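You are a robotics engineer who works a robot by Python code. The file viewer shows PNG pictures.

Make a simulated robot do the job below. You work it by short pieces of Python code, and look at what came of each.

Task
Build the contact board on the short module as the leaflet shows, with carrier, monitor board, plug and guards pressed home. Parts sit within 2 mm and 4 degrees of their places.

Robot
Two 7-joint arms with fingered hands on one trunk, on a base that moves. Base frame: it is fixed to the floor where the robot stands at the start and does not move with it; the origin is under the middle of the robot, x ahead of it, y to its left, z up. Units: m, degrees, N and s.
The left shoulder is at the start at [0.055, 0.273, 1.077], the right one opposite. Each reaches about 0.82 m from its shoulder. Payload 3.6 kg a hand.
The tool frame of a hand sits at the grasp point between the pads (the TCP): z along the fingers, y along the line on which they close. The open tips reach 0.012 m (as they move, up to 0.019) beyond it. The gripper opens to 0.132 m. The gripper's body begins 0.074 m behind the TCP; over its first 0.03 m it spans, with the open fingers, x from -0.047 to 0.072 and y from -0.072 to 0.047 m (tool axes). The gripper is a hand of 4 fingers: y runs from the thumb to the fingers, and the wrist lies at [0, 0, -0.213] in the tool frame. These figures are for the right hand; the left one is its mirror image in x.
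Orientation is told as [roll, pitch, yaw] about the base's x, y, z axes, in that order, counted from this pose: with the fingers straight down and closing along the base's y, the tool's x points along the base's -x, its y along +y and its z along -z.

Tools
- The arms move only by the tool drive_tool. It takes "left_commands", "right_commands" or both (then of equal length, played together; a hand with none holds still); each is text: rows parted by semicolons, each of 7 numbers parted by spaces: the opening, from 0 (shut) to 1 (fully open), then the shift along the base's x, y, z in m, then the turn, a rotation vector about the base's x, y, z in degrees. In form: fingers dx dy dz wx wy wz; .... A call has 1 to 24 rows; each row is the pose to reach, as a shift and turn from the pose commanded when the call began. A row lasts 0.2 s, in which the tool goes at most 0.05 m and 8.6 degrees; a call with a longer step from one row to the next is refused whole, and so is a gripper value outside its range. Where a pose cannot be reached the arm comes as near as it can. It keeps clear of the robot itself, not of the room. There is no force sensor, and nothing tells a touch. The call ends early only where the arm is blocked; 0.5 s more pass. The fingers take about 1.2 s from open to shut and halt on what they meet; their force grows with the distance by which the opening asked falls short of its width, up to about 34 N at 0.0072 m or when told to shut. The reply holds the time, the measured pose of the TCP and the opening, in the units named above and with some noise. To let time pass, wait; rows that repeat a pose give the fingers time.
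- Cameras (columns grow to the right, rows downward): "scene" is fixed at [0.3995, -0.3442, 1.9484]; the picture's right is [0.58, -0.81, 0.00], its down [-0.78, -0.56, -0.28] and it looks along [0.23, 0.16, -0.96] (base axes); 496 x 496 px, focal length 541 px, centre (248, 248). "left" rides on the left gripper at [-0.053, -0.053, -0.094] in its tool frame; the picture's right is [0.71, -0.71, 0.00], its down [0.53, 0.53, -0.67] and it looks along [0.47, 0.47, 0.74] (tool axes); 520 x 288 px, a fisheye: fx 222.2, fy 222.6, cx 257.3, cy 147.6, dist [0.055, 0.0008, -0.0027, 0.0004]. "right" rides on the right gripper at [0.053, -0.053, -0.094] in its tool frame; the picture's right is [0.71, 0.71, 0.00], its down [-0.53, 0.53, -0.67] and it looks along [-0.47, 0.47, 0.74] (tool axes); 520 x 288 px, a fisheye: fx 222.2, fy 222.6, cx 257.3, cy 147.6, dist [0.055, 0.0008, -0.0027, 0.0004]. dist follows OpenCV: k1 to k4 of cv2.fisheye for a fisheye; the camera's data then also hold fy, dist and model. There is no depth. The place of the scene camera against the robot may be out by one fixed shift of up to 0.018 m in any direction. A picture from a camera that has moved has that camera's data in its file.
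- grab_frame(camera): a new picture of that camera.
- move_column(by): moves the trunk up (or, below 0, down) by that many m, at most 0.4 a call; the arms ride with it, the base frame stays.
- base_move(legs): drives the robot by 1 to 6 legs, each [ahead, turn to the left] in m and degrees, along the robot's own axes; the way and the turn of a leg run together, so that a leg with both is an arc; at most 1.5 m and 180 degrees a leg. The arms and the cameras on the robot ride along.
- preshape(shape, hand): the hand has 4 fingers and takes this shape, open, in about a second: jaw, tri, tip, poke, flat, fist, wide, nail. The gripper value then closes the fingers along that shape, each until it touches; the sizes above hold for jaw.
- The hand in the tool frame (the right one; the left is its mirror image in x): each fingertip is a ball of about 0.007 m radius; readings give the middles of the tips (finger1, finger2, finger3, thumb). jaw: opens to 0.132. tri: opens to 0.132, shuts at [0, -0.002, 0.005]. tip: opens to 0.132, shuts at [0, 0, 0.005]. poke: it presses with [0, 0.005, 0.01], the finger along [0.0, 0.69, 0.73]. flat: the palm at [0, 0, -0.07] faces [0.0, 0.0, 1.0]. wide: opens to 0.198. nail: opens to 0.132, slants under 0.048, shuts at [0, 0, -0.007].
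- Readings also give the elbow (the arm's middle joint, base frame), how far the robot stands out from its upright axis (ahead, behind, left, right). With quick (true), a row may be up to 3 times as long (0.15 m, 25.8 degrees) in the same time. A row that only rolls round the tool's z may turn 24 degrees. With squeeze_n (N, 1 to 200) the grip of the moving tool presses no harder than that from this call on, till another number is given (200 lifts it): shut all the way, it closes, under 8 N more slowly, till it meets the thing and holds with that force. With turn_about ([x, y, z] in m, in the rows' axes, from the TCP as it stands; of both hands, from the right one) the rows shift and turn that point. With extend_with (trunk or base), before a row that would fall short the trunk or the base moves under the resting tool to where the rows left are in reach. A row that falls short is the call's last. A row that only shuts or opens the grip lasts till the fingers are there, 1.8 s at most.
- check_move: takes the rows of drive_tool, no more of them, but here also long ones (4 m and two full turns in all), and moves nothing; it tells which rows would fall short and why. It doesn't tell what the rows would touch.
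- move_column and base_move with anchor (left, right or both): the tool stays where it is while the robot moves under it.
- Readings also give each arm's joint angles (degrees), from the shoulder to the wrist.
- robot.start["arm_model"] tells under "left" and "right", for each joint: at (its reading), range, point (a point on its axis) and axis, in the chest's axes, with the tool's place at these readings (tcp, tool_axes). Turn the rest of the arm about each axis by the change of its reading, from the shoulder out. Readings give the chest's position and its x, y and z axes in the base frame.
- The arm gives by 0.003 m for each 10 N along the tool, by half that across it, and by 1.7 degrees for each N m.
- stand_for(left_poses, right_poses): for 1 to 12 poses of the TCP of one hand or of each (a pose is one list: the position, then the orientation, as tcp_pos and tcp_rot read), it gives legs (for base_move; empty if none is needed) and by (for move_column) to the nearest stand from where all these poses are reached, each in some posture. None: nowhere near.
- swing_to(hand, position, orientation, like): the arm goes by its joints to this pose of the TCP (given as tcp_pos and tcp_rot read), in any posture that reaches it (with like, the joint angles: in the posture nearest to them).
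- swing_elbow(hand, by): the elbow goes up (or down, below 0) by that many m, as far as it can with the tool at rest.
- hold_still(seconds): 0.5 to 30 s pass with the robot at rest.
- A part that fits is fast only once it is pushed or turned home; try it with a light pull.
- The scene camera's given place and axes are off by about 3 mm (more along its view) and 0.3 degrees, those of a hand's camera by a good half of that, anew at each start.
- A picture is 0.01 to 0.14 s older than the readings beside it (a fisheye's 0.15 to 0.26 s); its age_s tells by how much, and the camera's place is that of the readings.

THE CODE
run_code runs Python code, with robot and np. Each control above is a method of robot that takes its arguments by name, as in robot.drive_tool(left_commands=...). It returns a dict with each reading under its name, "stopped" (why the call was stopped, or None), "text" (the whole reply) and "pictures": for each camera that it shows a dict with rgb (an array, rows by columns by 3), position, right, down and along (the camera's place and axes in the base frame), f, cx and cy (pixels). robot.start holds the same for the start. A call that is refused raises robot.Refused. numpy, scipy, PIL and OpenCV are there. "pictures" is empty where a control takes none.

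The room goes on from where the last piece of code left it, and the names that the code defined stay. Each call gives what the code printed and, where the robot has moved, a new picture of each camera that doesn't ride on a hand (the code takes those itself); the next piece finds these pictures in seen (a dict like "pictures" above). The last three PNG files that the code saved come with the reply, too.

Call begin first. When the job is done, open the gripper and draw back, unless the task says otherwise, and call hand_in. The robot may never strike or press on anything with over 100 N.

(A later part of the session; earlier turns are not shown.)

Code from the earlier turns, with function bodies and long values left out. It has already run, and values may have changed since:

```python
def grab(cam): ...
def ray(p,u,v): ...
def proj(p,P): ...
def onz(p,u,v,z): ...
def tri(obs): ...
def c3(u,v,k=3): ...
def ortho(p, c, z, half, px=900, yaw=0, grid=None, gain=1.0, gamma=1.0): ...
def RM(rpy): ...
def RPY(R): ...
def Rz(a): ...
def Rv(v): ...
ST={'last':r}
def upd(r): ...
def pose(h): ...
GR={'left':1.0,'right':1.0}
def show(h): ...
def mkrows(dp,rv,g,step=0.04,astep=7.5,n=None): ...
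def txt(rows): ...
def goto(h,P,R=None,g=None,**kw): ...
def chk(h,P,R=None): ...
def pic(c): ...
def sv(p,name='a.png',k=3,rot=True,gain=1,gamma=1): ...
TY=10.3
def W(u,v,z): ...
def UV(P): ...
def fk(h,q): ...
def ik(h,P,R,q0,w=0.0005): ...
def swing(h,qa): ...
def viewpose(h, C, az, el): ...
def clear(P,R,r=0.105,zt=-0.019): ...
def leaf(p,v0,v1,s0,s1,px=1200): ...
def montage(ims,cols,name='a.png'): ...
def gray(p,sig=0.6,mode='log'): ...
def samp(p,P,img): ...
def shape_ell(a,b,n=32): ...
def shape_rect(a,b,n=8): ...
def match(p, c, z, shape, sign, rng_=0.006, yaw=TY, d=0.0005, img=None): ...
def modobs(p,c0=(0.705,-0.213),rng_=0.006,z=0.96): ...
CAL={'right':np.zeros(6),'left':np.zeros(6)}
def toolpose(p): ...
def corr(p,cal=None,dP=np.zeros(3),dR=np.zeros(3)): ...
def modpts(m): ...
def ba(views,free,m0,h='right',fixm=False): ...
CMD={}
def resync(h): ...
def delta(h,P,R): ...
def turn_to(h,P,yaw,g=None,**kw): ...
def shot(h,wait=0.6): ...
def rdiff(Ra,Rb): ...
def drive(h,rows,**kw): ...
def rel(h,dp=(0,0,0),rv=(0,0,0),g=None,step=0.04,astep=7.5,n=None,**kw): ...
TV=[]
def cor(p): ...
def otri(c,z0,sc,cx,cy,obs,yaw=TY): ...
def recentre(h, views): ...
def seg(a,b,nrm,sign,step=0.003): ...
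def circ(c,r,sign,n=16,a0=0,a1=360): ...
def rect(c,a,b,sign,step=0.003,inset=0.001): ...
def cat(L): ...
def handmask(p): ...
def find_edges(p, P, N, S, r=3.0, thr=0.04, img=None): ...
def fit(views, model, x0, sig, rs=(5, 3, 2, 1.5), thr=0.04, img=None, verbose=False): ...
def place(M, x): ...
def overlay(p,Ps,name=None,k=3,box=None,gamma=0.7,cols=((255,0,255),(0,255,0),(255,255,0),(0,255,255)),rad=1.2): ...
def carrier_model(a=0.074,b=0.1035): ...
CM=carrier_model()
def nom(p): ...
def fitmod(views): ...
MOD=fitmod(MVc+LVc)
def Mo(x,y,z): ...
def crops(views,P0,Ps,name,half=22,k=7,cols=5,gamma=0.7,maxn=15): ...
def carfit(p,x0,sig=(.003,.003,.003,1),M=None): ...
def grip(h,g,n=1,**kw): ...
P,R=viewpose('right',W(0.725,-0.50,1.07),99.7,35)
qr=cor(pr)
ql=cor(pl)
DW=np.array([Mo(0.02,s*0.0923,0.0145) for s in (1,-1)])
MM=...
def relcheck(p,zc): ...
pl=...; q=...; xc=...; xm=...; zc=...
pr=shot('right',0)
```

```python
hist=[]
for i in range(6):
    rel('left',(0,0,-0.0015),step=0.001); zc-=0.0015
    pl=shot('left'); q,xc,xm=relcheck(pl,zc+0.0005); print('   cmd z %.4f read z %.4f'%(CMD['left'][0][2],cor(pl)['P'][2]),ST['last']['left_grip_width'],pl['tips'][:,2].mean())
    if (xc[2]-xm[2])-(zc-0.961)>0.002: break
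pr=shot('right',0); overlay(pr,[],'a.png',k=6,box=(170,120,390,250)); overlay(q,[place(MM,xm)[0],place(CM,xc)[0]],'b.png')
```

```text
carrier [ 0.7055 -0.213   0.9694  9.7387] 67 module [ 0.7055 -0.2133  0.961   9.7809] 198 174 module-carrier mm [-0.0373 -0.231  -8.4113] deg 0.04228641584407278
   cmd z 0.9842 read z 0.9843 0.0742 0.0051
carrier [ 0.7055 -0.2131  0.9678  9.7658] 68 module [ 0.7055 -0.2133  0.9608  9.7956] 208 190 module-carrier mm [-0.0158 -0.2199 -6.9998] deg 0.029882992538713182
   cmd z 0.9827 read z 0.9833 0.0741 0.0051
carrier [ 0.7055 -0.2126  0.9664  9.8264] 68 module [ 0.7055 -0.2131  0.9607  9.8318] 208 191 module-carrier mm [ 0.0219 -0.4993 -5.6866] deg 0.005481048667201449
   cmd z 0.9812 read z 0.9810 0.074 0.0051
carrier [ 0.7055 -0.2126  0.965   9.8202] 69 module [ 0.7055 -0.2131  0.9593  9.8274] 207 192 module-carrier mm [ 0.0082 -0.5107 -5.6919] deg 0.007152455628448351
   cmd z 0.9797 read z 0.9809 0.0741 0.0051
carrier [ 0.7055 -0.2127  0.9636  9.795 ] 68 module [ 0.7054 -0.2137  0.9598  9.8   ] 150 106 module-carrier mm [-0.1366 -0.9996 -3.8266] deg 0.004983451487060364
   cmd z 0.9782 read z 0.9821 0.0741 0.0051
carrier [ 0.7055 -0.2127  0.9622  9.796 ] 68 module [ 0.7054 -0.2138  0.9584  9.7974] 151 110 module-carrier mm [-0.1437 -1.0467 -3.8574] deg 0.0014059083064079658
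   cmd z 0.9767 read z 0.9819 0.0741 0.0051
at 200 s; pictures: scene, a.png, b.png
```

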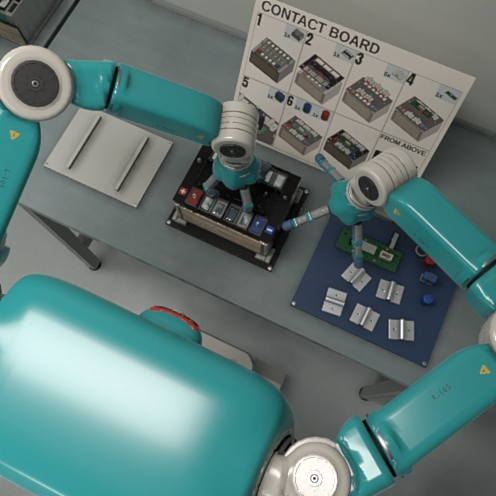

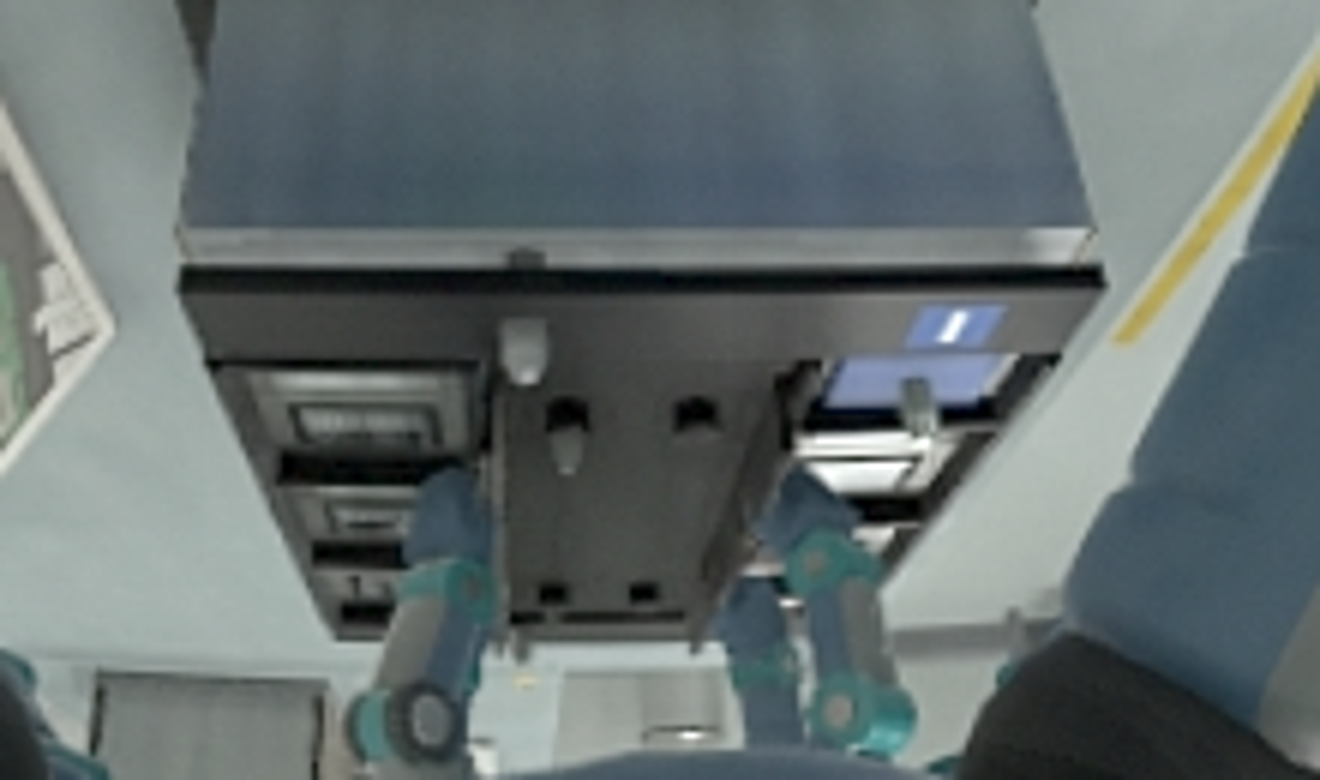

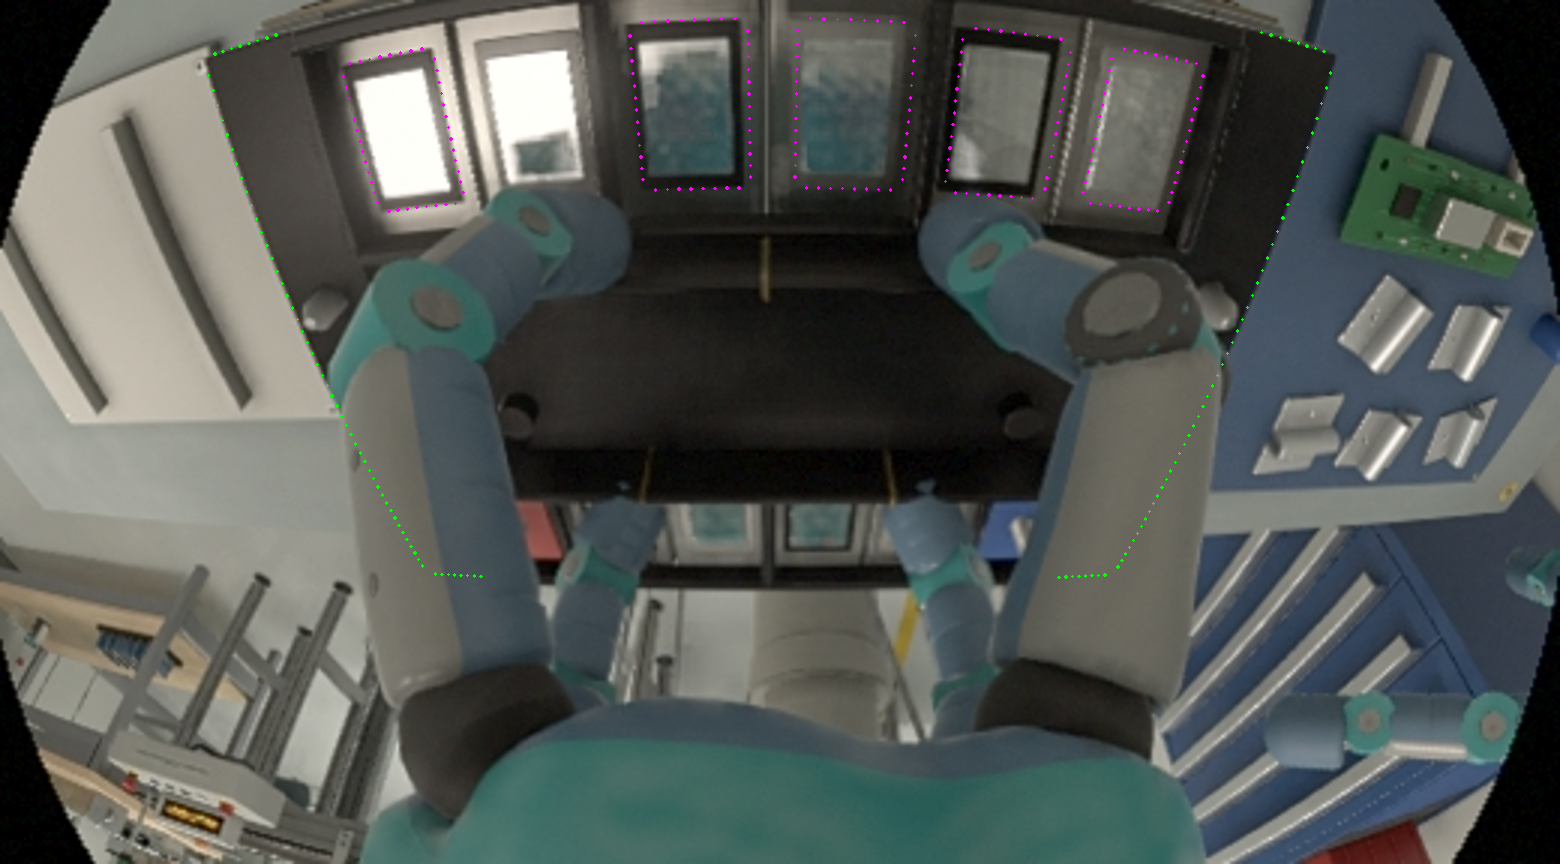

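```python
rel('left',(0,0,0.0045),step=0.002)
grip('left',0.74,3)
rel('left',(0,0,0.03),step=0.01)
pr0=shot('right'); pl0=shot('left',0)
q,xc,xm=relcheck(pl0,0.9666)
overlay(pr0,[],'a.png',k=6,box=(170,120,390,250)); overlay(q,[place(MM,xm)[0],place(CM,xc)[0]],'b.png')
```

```text
carrier [ 0.7066 -0.213   0.967   9.8146] 57 module [ 0.7059 -0.213   0.9612  9.7748] 181 174 module-carrier mm [-0.677   0.0143 -5.7431] deg -0.03980968257482154
at 204 s; pictures: scene, a.png, b.png
```

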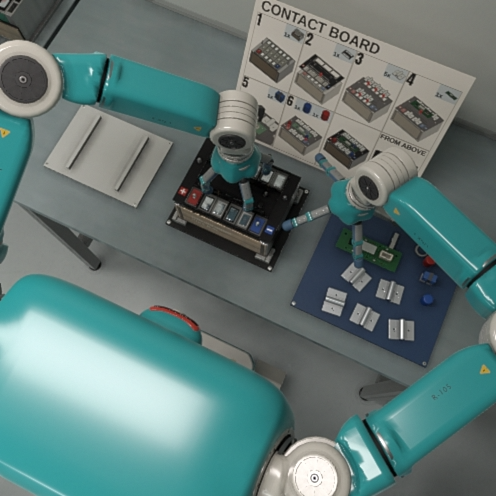

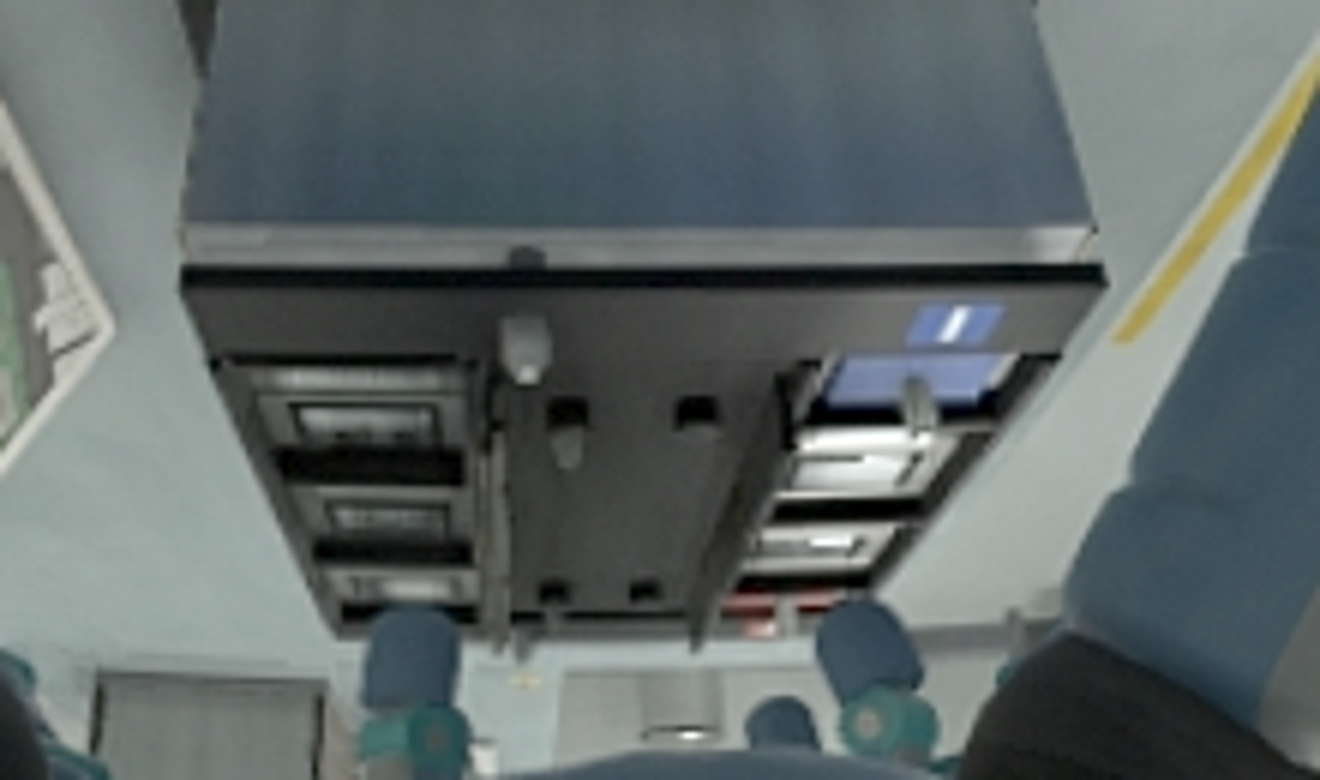

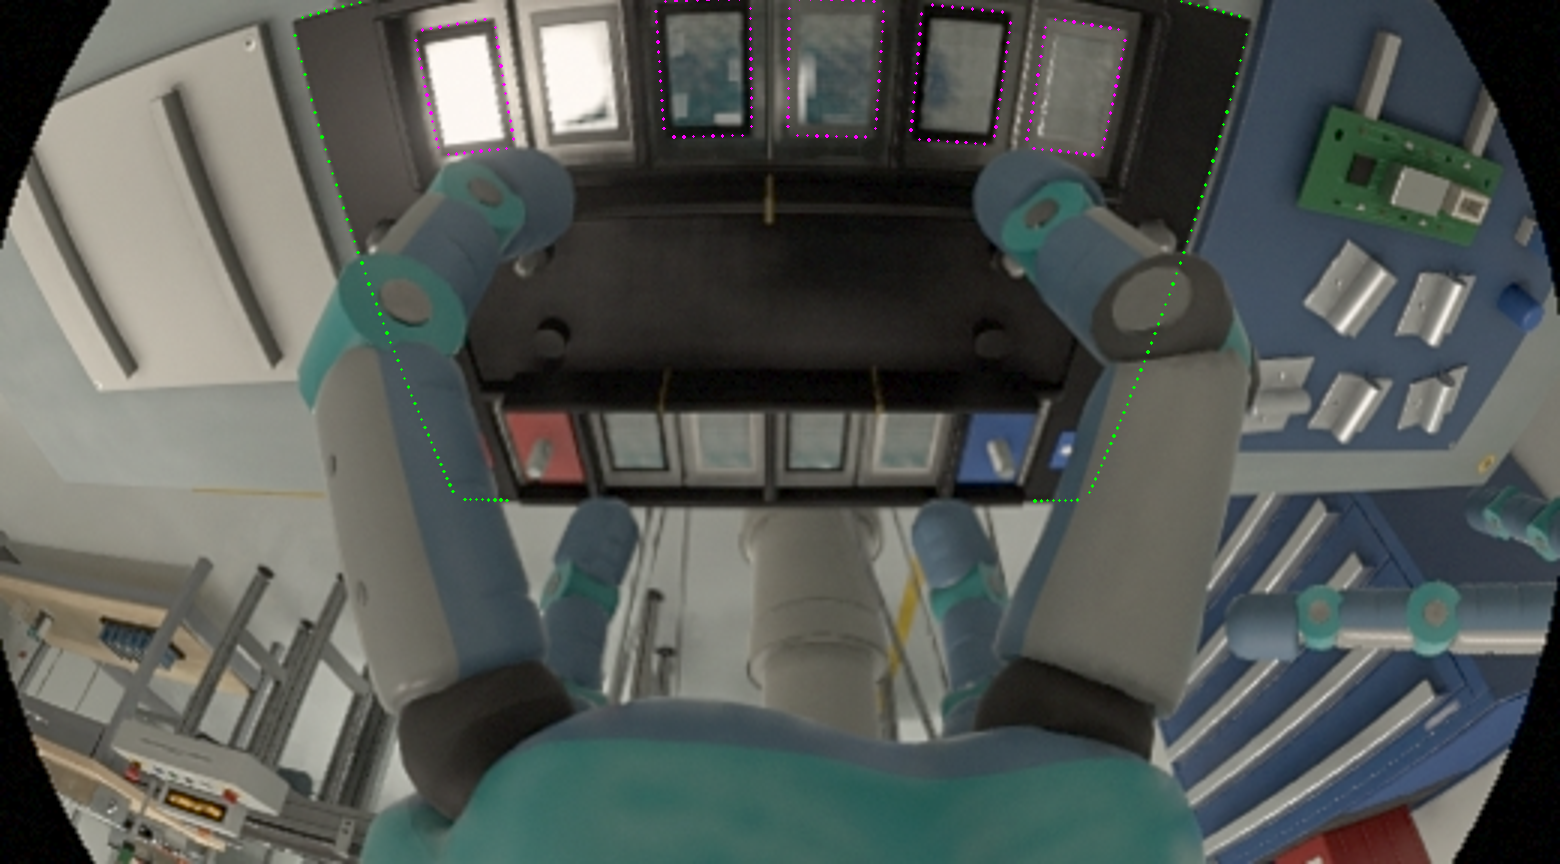

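```python
OBS_R=(CMD['right'][0].copy(),CMD['right'][1].copy())
MOD[2]=0.961
rel('left',(0,0,0.02),g=0.0)
goto('left',Mo(0,0.091,0.045))
goto('right',W(0.70,-0.44,1.04),[0,0,60])
turn_to('right',W(0.70,-0.44,1.04),144.7)
upd(robot.preshape(shape='jaw',hand='right')); grip('right',0.0)
chk('right',Mo(0,-0.091,0.045))
goto('right',Mo(0,-0.091,0.045))
def both(dl,dr,n):
    L=mkrows(dl,(0,0,0),GR['left'],n=n); R_=mkrows(dr,(0,0,0),GR['right'],n=n)
    r=upd(robot.drive_tool(left_commands=txt(L),right_commands=txt(R_)))
    CMD['left'][0]=CMD['left'][0]+dl; CMD['right'][0]=CMD['right'][0]+dr
    extra=[l for l in r['text'].split('\n') if not l.startswith(('time','left_','right_','trunk travel','robot x','stands out','chest')) and 'joints allow a turn' not in l]
    if extra: print('  >>',extra)
    return r
both(np.array([0,0,-0.02]),np.array([0,0,-0.02]),4)
pl=shot('left'); pr=shot('right',0)
CMF=cat([CM,rect((-0.051,0.0925,0),0.0075,0.0075,1,0.002),rect((-0.051,-0.0925,0),0.0075,0.0075,1,0.002)])
def rc2(p,dz=0.0057,zoff=0,name=None):
    q=nom(p)
    xm,i2=fit([q],lambda x,i:place(MM,x),[0.7056,-0.2122,0.961+zoff,9.72],(.002,.002,.002,.3),rs=(4,3,2,1.5))
    xc,i1=carfit(q,[xm[0],xm[1],xm[2]+dz,xm[3]],(.001,.001,.002,.2))
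    print(p['h'],'module',xm,i2['n'],i2['inl'],'carrier-module',(xc-xm)[:3]*1000,i1['n'],i1['inl'],'cmd z %.4f read %.4f'%(p['cP'][2],cor(p)['P'][2]),'tip z %.4f'%p['tips'][:,2].mean())
    if name: overlay(q,[place(MM,xm)[0],place(CM,xc)[0]],name)
    return xm,xc
rc2(pl,name='a.png'); rc2(pr,zoff=0.002,name='b.png');
```

```text
every row is in reach
right fingertips at the last pose, as now bent (base frame): [[0.752, -0.175, 1.0], [0.744, -0.177, 0.999], [0.743, -0.169, 1.0], [0.751, -0.167, 1.001]]
left module [ 0.7064 -0.2126  0.9625  9.681 ] 195 178 carrier-module [-0.1303 -0.6024  5.0897] 76 63 cmd z 0.9860 read 0.9849 tip z 0.0061
right module [ 0.7051 -0.2109  0.9598  9.3977] 151 66 carrier-module [ 0.3144 -2.7227  8.1742] 62 57 cmd z 0.9860 read 0.9874 tip z 0.0051
at 220 s; pictures: scene, a.png, b.png
```

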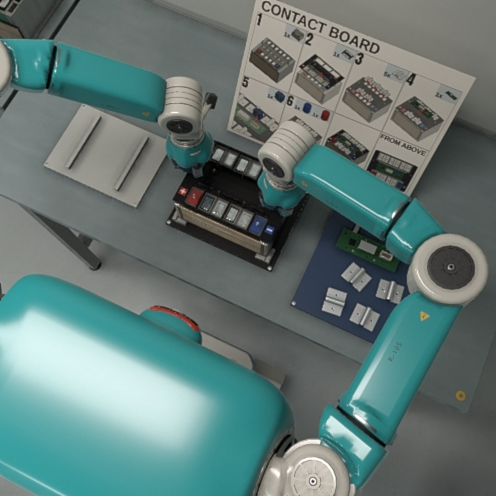

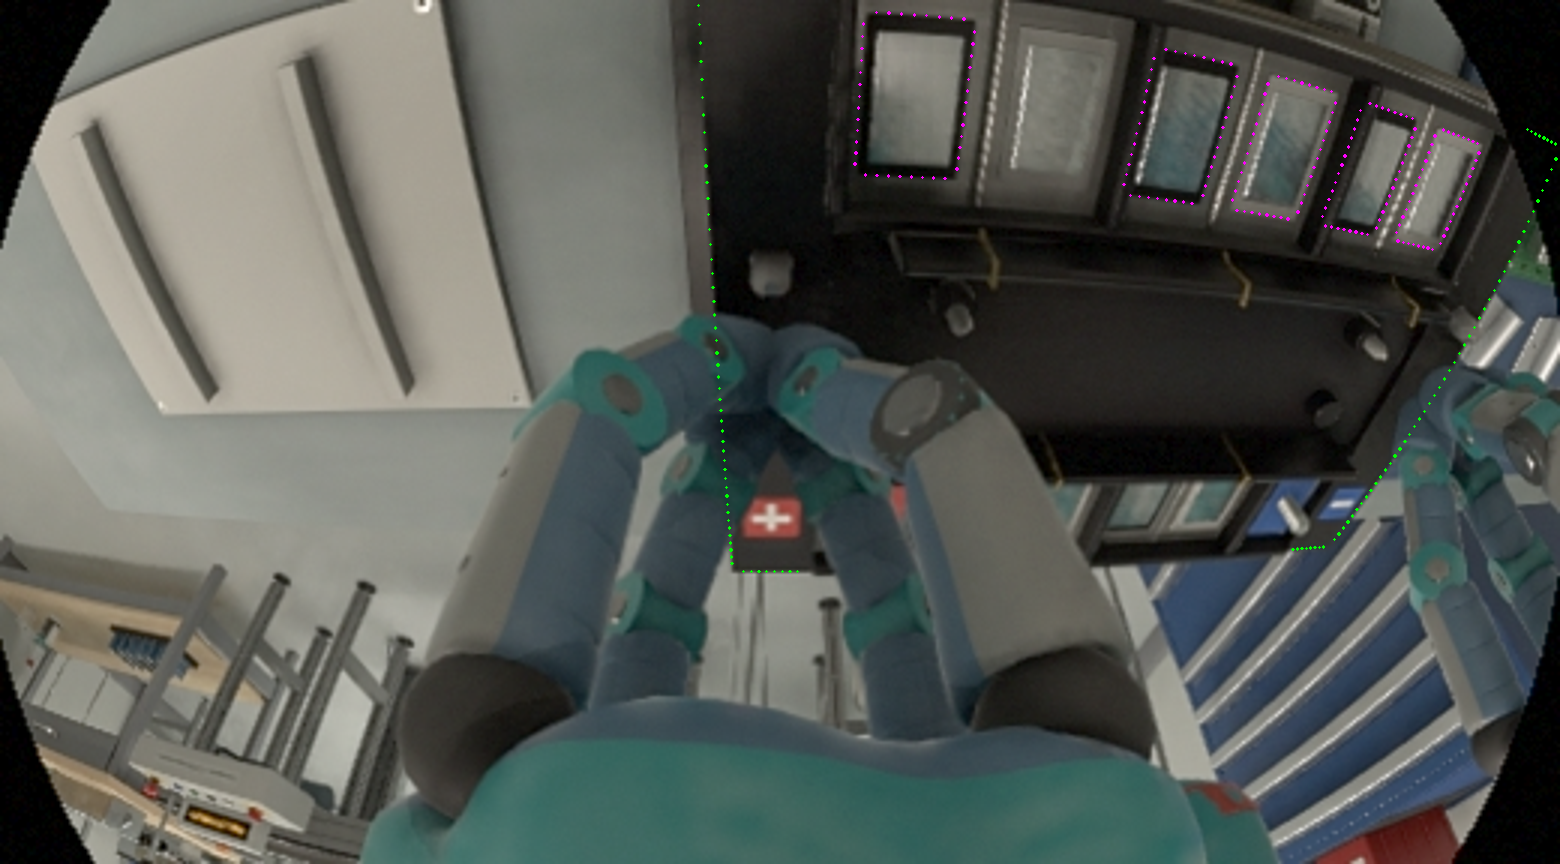

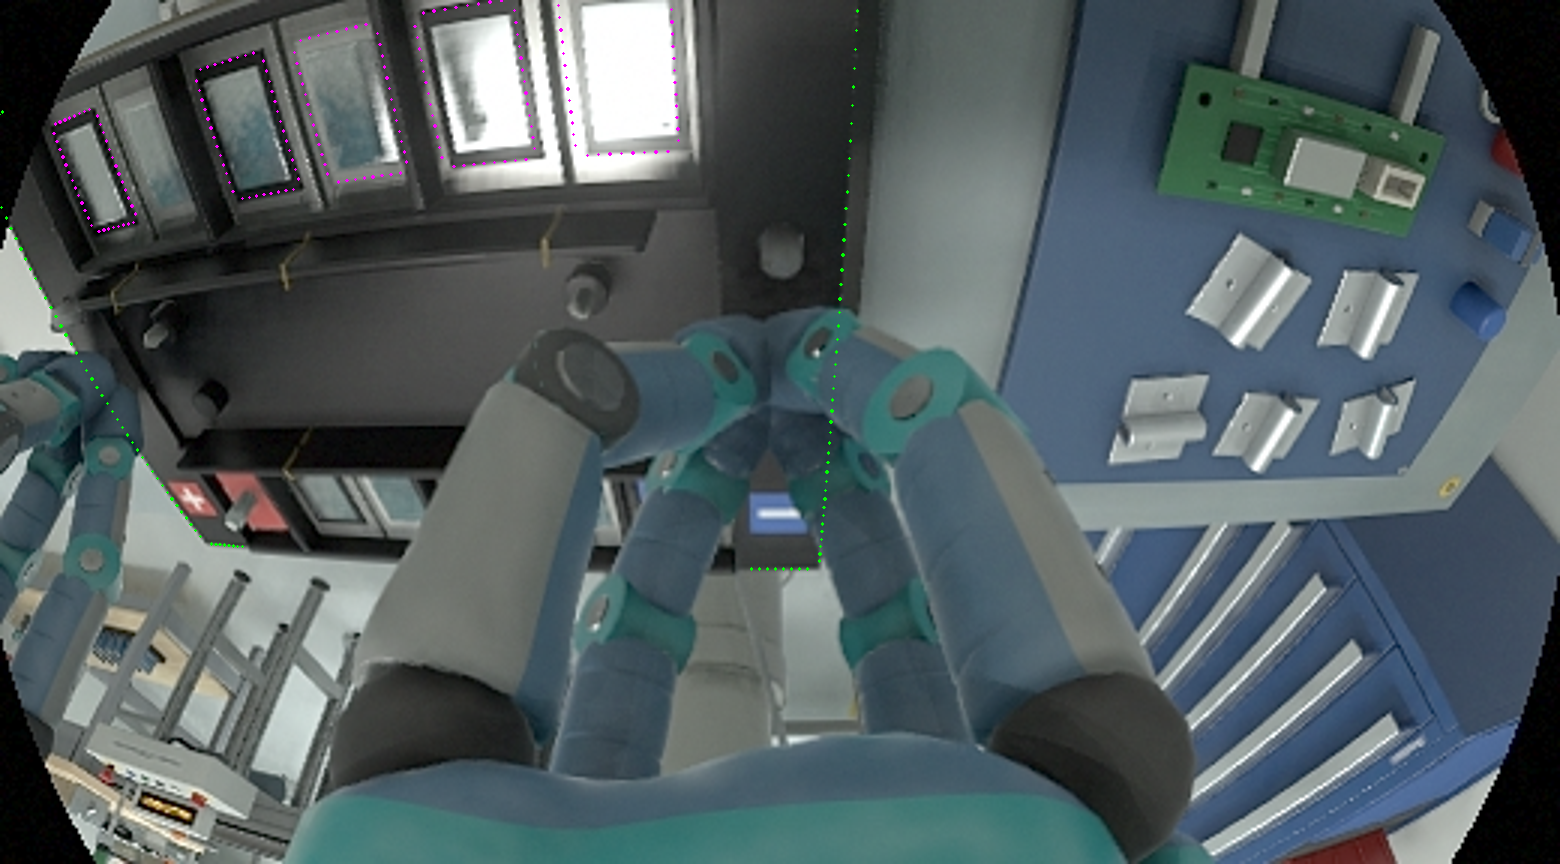

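```python
MM=cat([rect((0.0509,(2.5-i)*0.0268,0.0002),0.0147,0.0095,-1,0.002) for i in (0,2,4)])
def rd(p):  # camera pose from the readings
    return cor(p)
def rc2(p,dz=0.0057,zoff=0,name=None):
    q=cor(p)
    xm,i2=fit([q],lambda x,i:place(MM,x),[0.7056,-0.2122,0.961+zoff,9.72],(.002,.002,.002,.3),rs=(3,2,1.5))
    xc,i1=carfit(q,[xm[0],xm[1],xm[2]+dz,xm[3]],(.0005,.0005,.002,.2))
    print(p['h'][0],'mod n',i2['n'],i2['inl'],'car-mod',np.round((xc-xm)[:3]*1000,1),i1['inl'],'cmd z %.4f read %.4f; TCP over cells %.1f, over carrier %.1f'%(p['cP'][2],q['P'][2],(q['P'][2]-xm[2])*1000,(q['P'][2]-xc[2])*1000),'tip z %.4f'%p['tips'][:,2].mean())
    if name: overlay(q,[place(MM,xm)[0],place(CM,xc)[0]],name)
    return xm,xc
PRS=[]
for dz in (0.005,0.002,0.002,0.002,0.002,0.002,0.002):
    r=both(np.array([0,0,-dz]),np.array([0,0,-dz]),3)
    pl=shot('left',0.5); pr=shot('right',0); PRS.append((pl,pr))
    rc2(pl); rc2(pr,zoff=0.002)
    if r.get('stopped'): break
montage([overlay(a,[],None,6,(215,60,345,140),0.5) for a,b in (PRS[1],PRS[-1])]+[overlay(b,[],None,6,(175,50,305,130),0.5) for a,b in (PRS[1],PRS[-1])],2,'a.png')
```

```text
l mod n 109 92 car-mod [ 0.1 -0.2  5.6] 62 cmd z 0.9810 read 0.9810; TCP over cells 19.8, over carrier 14.2 tip z 0.0061
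r mod n 119 107 car-mod [-0.  -0.   5.7] 53 cmd z 0.9810 read 0.9822; TCP over cells 18.9, over carrier 13.2 tip z 0.0051
l mod n 107 93 car-mod [ 0.4 -0.2  5.6] 61 cmd z 0.9790 read 0.9808; TCP over cells 19.6, over carrier 14.0 tip z 0.0061
r mod n 119 108 car-mod [-0.4  0.1  5.7] 56 cmd z 0.9790 read 0.9808; TCP over cells 17.7, over carrier 12.0 tip z 0.0051
l mod n 106 93 car-mod [ 0.4 -0.2  5.6] 63 cmd z 0.9770 read 0.9805; TCP over cells 19.4, over carrier 13.7 tip z 0.0057
r mod n 118 107 car-mod [-0.4  0.2  5.6] 52 cmd z 0.9770 read 0.9807; TCP over cells 17.5, over carrier 11.8 tip z 0.0051
l mod n 111 92 car-mod [ 0.4 -0.1  5.6] 64 cmd z 0.9750 read 0.9810; TCP over cells 19.6, over carrier 14.1 tip z 0.0057
r mod n 119 110 car-mod [-0.5  0.1  5.7] 54 cmd z 0.9750 read 0.9806; TCP over cells 17.5, over carrier 11.8 tip z 0.0051
l mod n 108 93 car-mod [ 0.5 -0.1  5.7] 64 cmd z 0.9730 read 0.9810; TCP over cells 19.7, over carrier 14.0 tip z 0.0057
r mod n 119 109 car-mod [-0.5  0.1  5.7] 55 cmd z 0.9730 read 0.9803; TCP over cells 17.4, over carrier 11.7 tip z 0.0051
l mod n 112 96 car-mod [ 0.5 -0.2  5.6] 67 cmd z 0.9710 read 0.9808; TCP over cells 19.3, over carrier 13.7 tip z 0.0057
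r mod n 118 111 car-mod [-0.4  0.2  5.7] 53 cmd z 0.9710 read 0.9803; TCP over cells 17.3, over carrier 11.6 tip z 0.0051
l mod n 110 96 car-mod [ 0.6 -0.1  5.7] 60 cmd z 0.9690 read 0.9805; TCP over cells 19.2, over carrier 13.6 tip z 0.0057
r mod n 118 111 car-mod [-0.3  0.1  5.7] 53 cmd z 0.9690 read 0.9801; TCP over cells 17.4, over carrier 11.7 tip z 0.0051
at 234 s; pictures: scene, a.png
```

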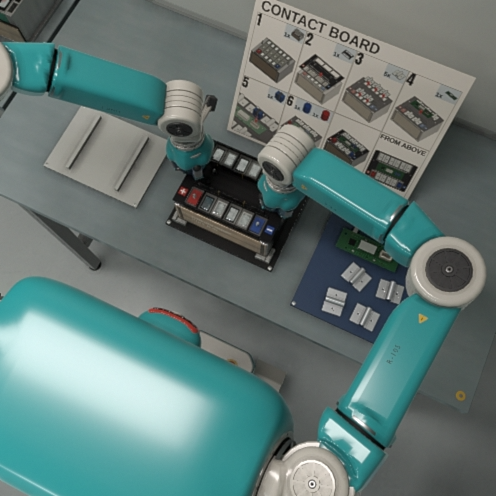

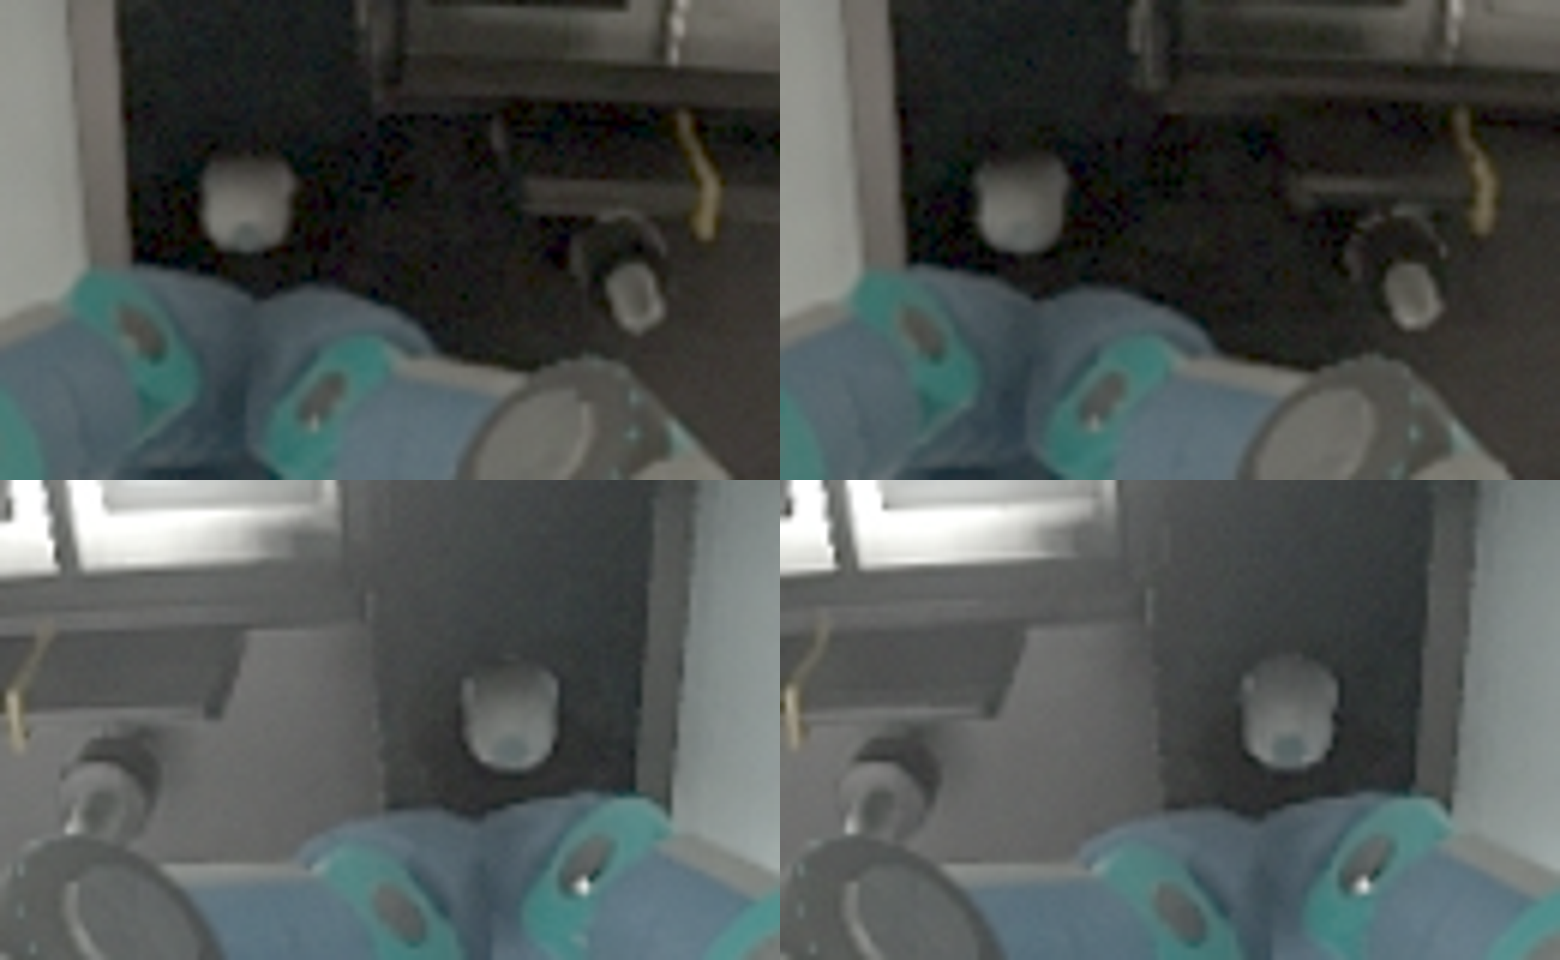

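```python
both(np.array([0,0,0.015]),np.array([0,0,0.015]),5)
both(np.array([0,0,0.04]),np.array([0,0,0.04]),3)
CAL['left'][2]=-0.0024; MOD[2]=0.9626
goto('right',W(0.70,-0.50,1.04))
grip('left',0.76)
goto('left',Mo(0,0,0.045)+W(0,-0.0005,0))
goto('left',Mo(0,0,0.0057+0.0143)+W(0,-0.0005,0),step=0.008)
def rc3(p,name=None):
    q=cor(p)
    xm,i2=fit([q],lambda x,i:place(MM,x),[0.7056,-0.2122,0.9626,9.72],(.002,.002,.002,.3),rs=(4,3,2,1.5))
    xc,i1=carfit(q,[xm[0],xm[1],xm[2]+0.0057,xm[3]],(.001,.001,.003,.2))
    print(p['h'][0],'mod n',i2['n'],i2['inl'],'car-mod',np.round((xc-xm)[:3]*1000,2),i1['inl'],'cmd z %.4f read %.4f; TCP over cells %.2f, over carrier %.2f'%(p['cP'][2],q['P'][2],(q['P'][2]-xm[2])*1000,(q['P'][2]-xc[2])*1000),'tcp-car',(UV(q['P'])-xc[:3])[:2]*1000,'w',ST['last'][p['h']+'_grip_width'])
    if name: overlay(q,[place(MM,xm)[0],place(CM,xc)[0]],name)
    return xm,xc
rc3(shot('left'),'a.png');
```

```text
l mod n 112 89 car-mod [ 0.45 -0.06  5.7 ] 57 cmd z 0.9826 read 0.9813; TCP over cells 19.77, over carrier 14.06 tcp-car [-1.6472  0.9251] w 0.098
at 243 s; pictures: scene, a.png
```

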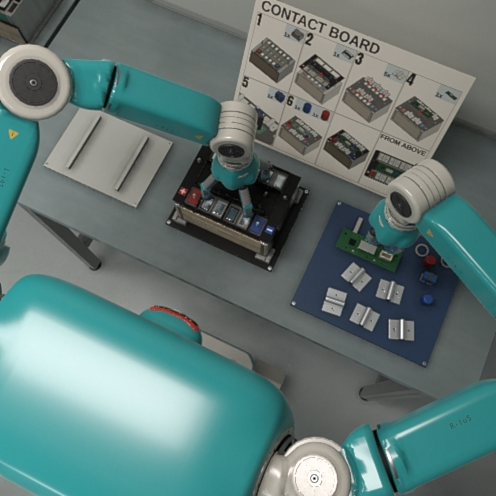

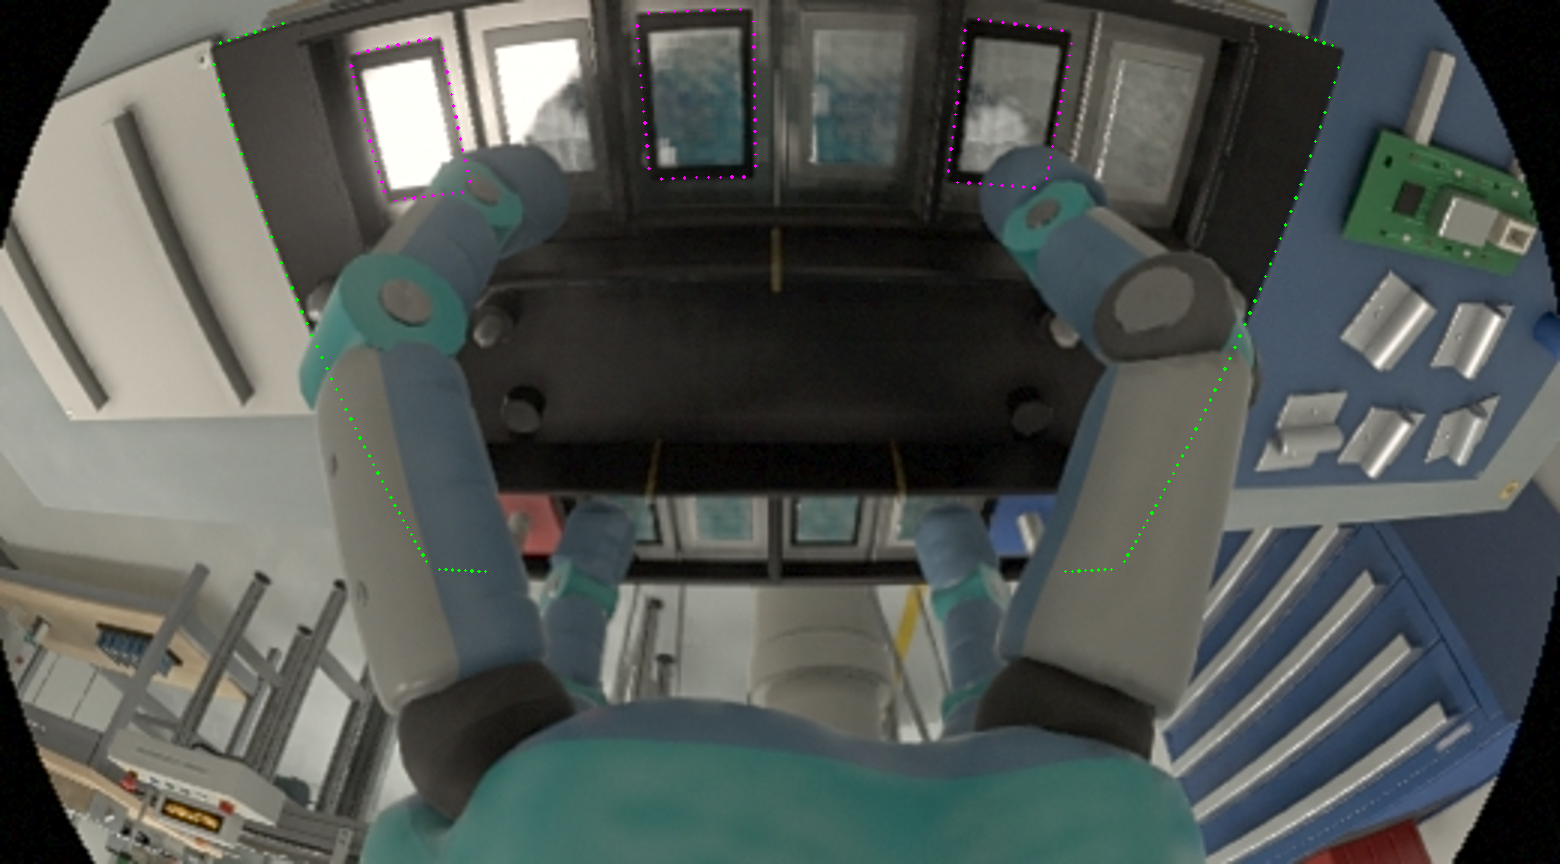

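```python
rel('left',W(0.0013,-0.0008,0.0002))
grip('left',0.66,2); grip('left',0.5,3,squeeze_n=8)
rc3(shot('left'))
for i in range(3):
    rel('left',(0,0,0.0008)); xm,xc=rc3(shot('left'))
    if xc[2]-xm[2]>0.0068: break
```

```text
l mod n 126 112 car-mod [ 0.53 -0.11  5.96] 62 cmd z 0.9828 read 0.9824; TCP over cells 20.17, over carrier 14.21 tcp-car [-0.4476 -0.1462] w 0.077
l mod n 126 108 car-mod [ 0.52 -0.08  5.96] 62 cmd z 0.9836 read 0.9827; TCP over cells 20.50, over carrier 14.55 tcp-car [-0.2802 -0.2141] w 0.0769
l mod n 126 116 car-mod [ 0.56 -0.1   5.94] 62 cmd z 0.9844 read 0.9834; TCP over cells 20.87, over carrier 14.92 tcp-car [-0.3912 -0.2288] w 0.0769
l mod n 124 112 car-mod [ 0.51 -0.04  5.96] 62 cmd z 0.9852 read 0.9835; TCP over cells 21.09, over carrier 15.14 tcp-car [-0.203  -0.2687] w 0.0767
at 250 s; pictures: scene
```

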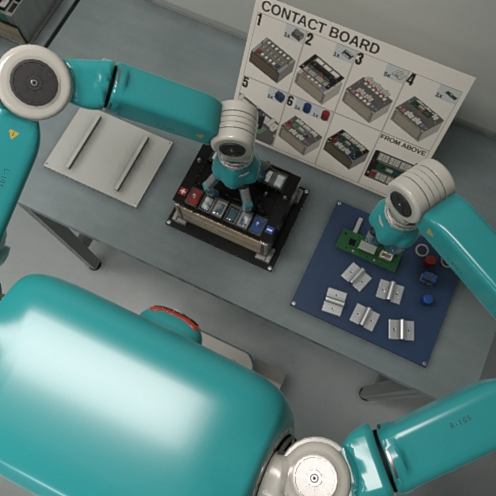

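```python
rel('left',(0,0,-0.0024)); grip('left',0.74,3); rel('left',(0,0,0.06),step=0.015)
upd(robot.preshape(shape='wide',hand='left')); GR['left']=1.0
goto('left',Mo(0.0,0,0.06))
PK=cor(shot('left'))
goto('left',W(0.62,0.10,1.06))
TVc=[cor(p) for p in TV]
ortho(PK,Mo(0,0,0),0.9626+0.010,(0.085,0.115),1380,9.715,grid=0.01,gamma=0.55).save('a.png')
ortho(TVc[2],W(0.645,-0.52,0),0.872,(0.08,0.12),1440,TY,grid=0.01).save('b.png')
for p in TVc: print(UV(p['position']))
print(UV(PK['position']))
```

```text
[ 0.7323 -0.5405  1.113 ]
[ 0.8124 -0.5214  1.0607]
[ 0.7325 -0.5017  1.0541]
[ 0.7323 -0.6009  1.0538]
[ 0.813  -0.6305  1.0638]
[ 0.7852 -0.2123  1.1185]
at 258 s; pictures: scene, a.png, b.png
```

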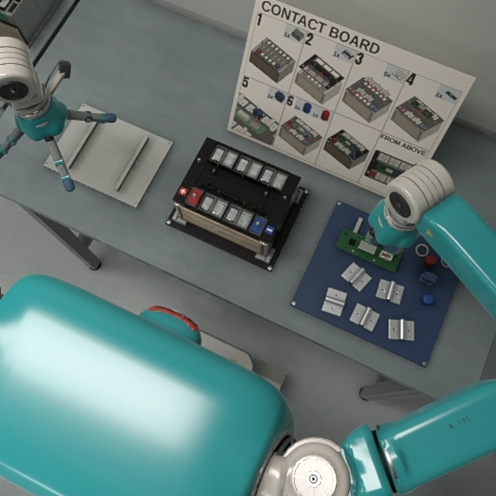

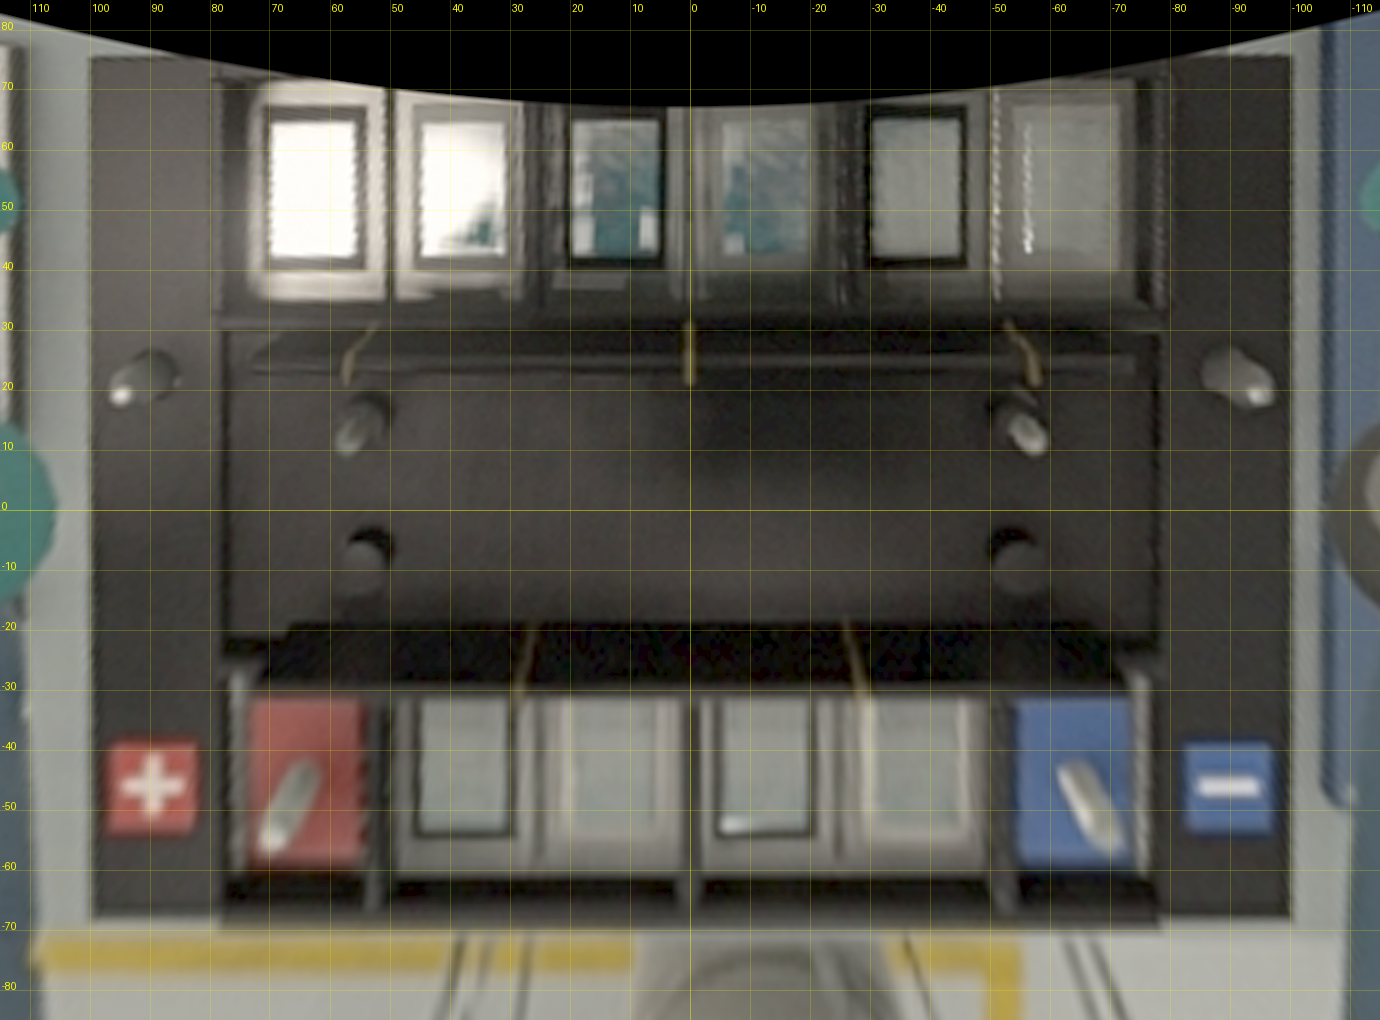

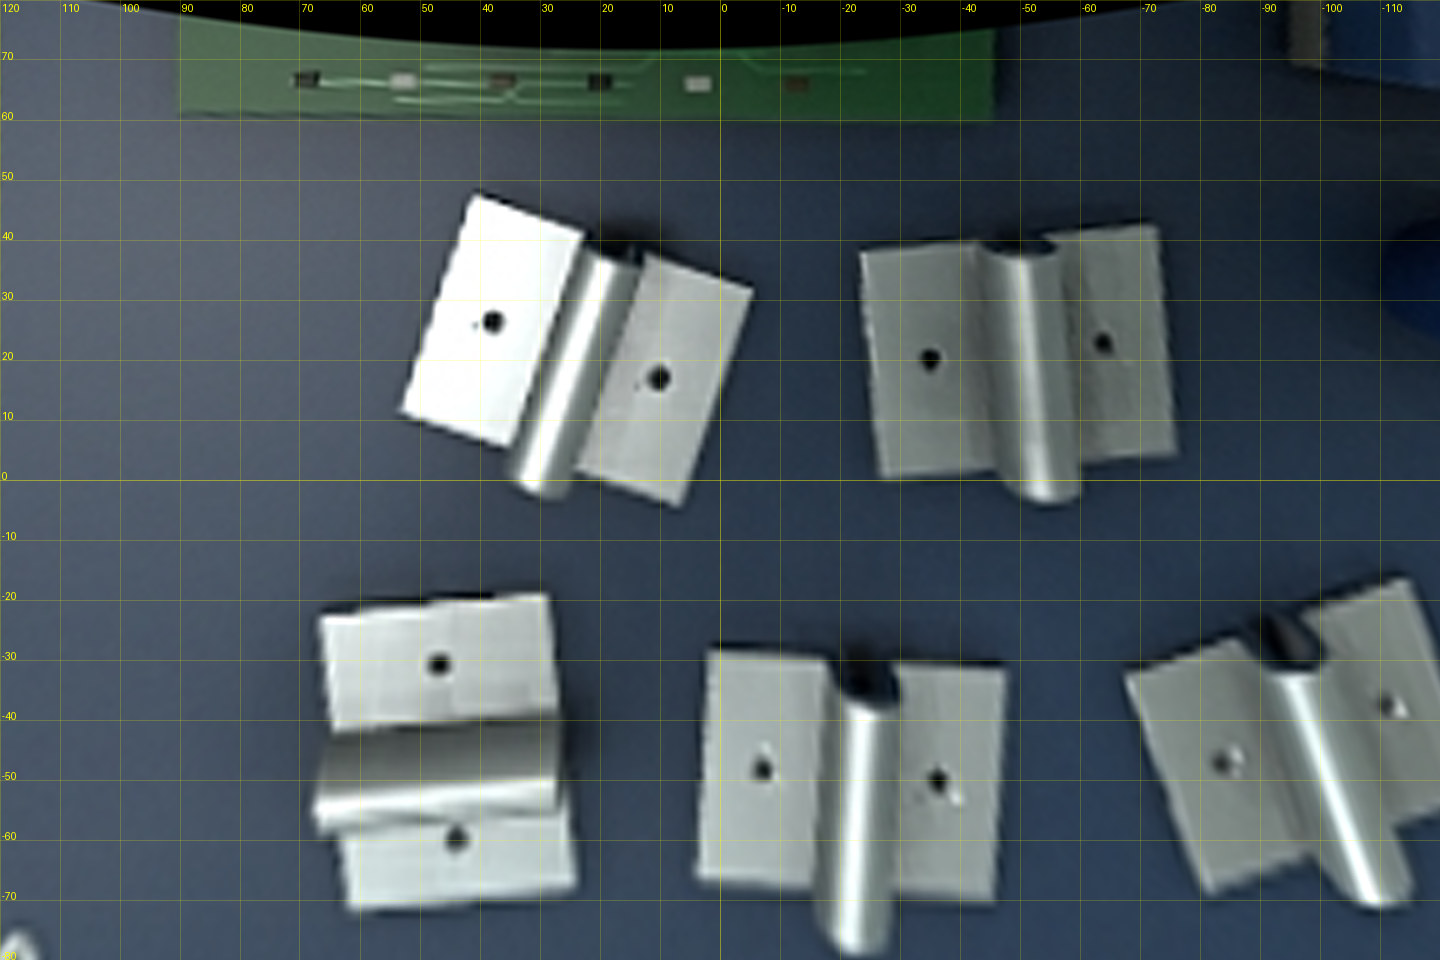

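```python
def bus_model(a=0.0187,b=0.0245,hw=0.0065,ho=0.0144):
    L=[seg((-a+.001,s*b,0),(a-.001,s*b,0),(0,s,0),1,0.002) for s in (1,-1)]
    L+=[seg((t*a,s*hw,0),(t*a,s*(b-.001),0),(t,0,0),1,0.002) for s in (1,-1) for t in (1,-1)]
    return cat(L)
lin=lambda p: gray(p,0.5,'lin')
B0=[(0.645+0.0218,-0.52+0.024,10.3-18.5),(0.645+0.0215,-0.52-0.049,10.3+5.5),(0.645-0.0453,-0.52+0.0454,10.3+95.5),(0.645-0.0493,-0.52-0.0217,10.3-3),(0.645-0.0425,-0.52-0.0972,10.3+19.5)]
BS=[]
for b in B0:
    vs=[TVc[i] for i in (0,1,2,3,4)]
    def mdl(x,i):
        xx=x[:4].copy(); xx[:3]+=x[6+3*i:9+3*i]
        return place(bus_model(x[4],x[5]),xx)
    def mdl(x,i):
        xx=x[:4].copy(); xx[:3]+=x[6+3*i:9+3*i]; M=bus_model()
        P=M[0].copy(); P[:,0]*=x[4]/0.0187; P[:,1]*=x[5]/0.0245
        return place((P,M[1],M[2]),xx)
    xx,inf=fit(vs,mdl,[b[0],b[1],0.872,b[2],0.0187,0.0245]+[0]*15,[.002,.002,.003,2,.001,.001]+[.0005]*15,img=lin,thr=0.08,rs=(4,3,2,1.5))
    print(xx[:6],inf['n'],inf['inl'],inf['sd'][:6]*1000); BS.append(xx[:4].copy())
def hump(hw=0.005,H=0.012,x=0.0187):
    t=np.linspace(0,np.pi,9); arc=np.c_[np.full(9,x),hw*np.cos(t),H-hw+hw*np.sin(t)]
    return np.r_[arc,[[x,hw,0],[x,-hw,0]]]
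ims=[]
for p,b in ((TVc[1],BS[3]),(TVc[1],BS[1]),(TVc[2],BS[3]),(TVc[1],BS[2]),(TVc[4],BS[1]),(TVc[3],BS[2])):
    u,v=proj(p,W(*b[:3])); Hh=np.r_[hump(),hump(x=-0.0187)]
    ims.append(overlay(p,[place((Hh,Hh,None),b)[0],place(bus_model(),b)[0]],None,8,(int(u)-32,int(v)-26,int(u)+32,int(v)+30),0.7,rad=1.5))
montage(ims,3,'a.png')
```

```text
[ 0.6673 -0.4959  0.8723 -8.3994  0.0189  0.0245] 330 330 [ 0.4776  0.3565  0.8695 87.0894  0.0822  0.102 ]
[ 0.6672 -0.5687  0.8724 15.3801  0.0189  0.0245] 329 329 [ 0.4222  0.2578  0.8557 91.6637  0.0831  0.1028]
[  0.6007  -0.4745   0.872  105.9073   0.0189   0.0247] 312 308 [  0.7446   0.4583   0.9165 116.49     0.0929   0.1174]
[ 0.597  -0.5413  0.8721  6.6595  0.019   0.0245] 329 329 [  0.7282   0.2605   0.9122 116.8798   0.0961   0.1141]
[ 0.6037 -0.6162  0.8722 30.0788  0.019   0.0247] 329 329 [  0.7322   0.4479   1.0043 109.3059   0.0992   0.1228]
at 258 s; pictures: a.png
```

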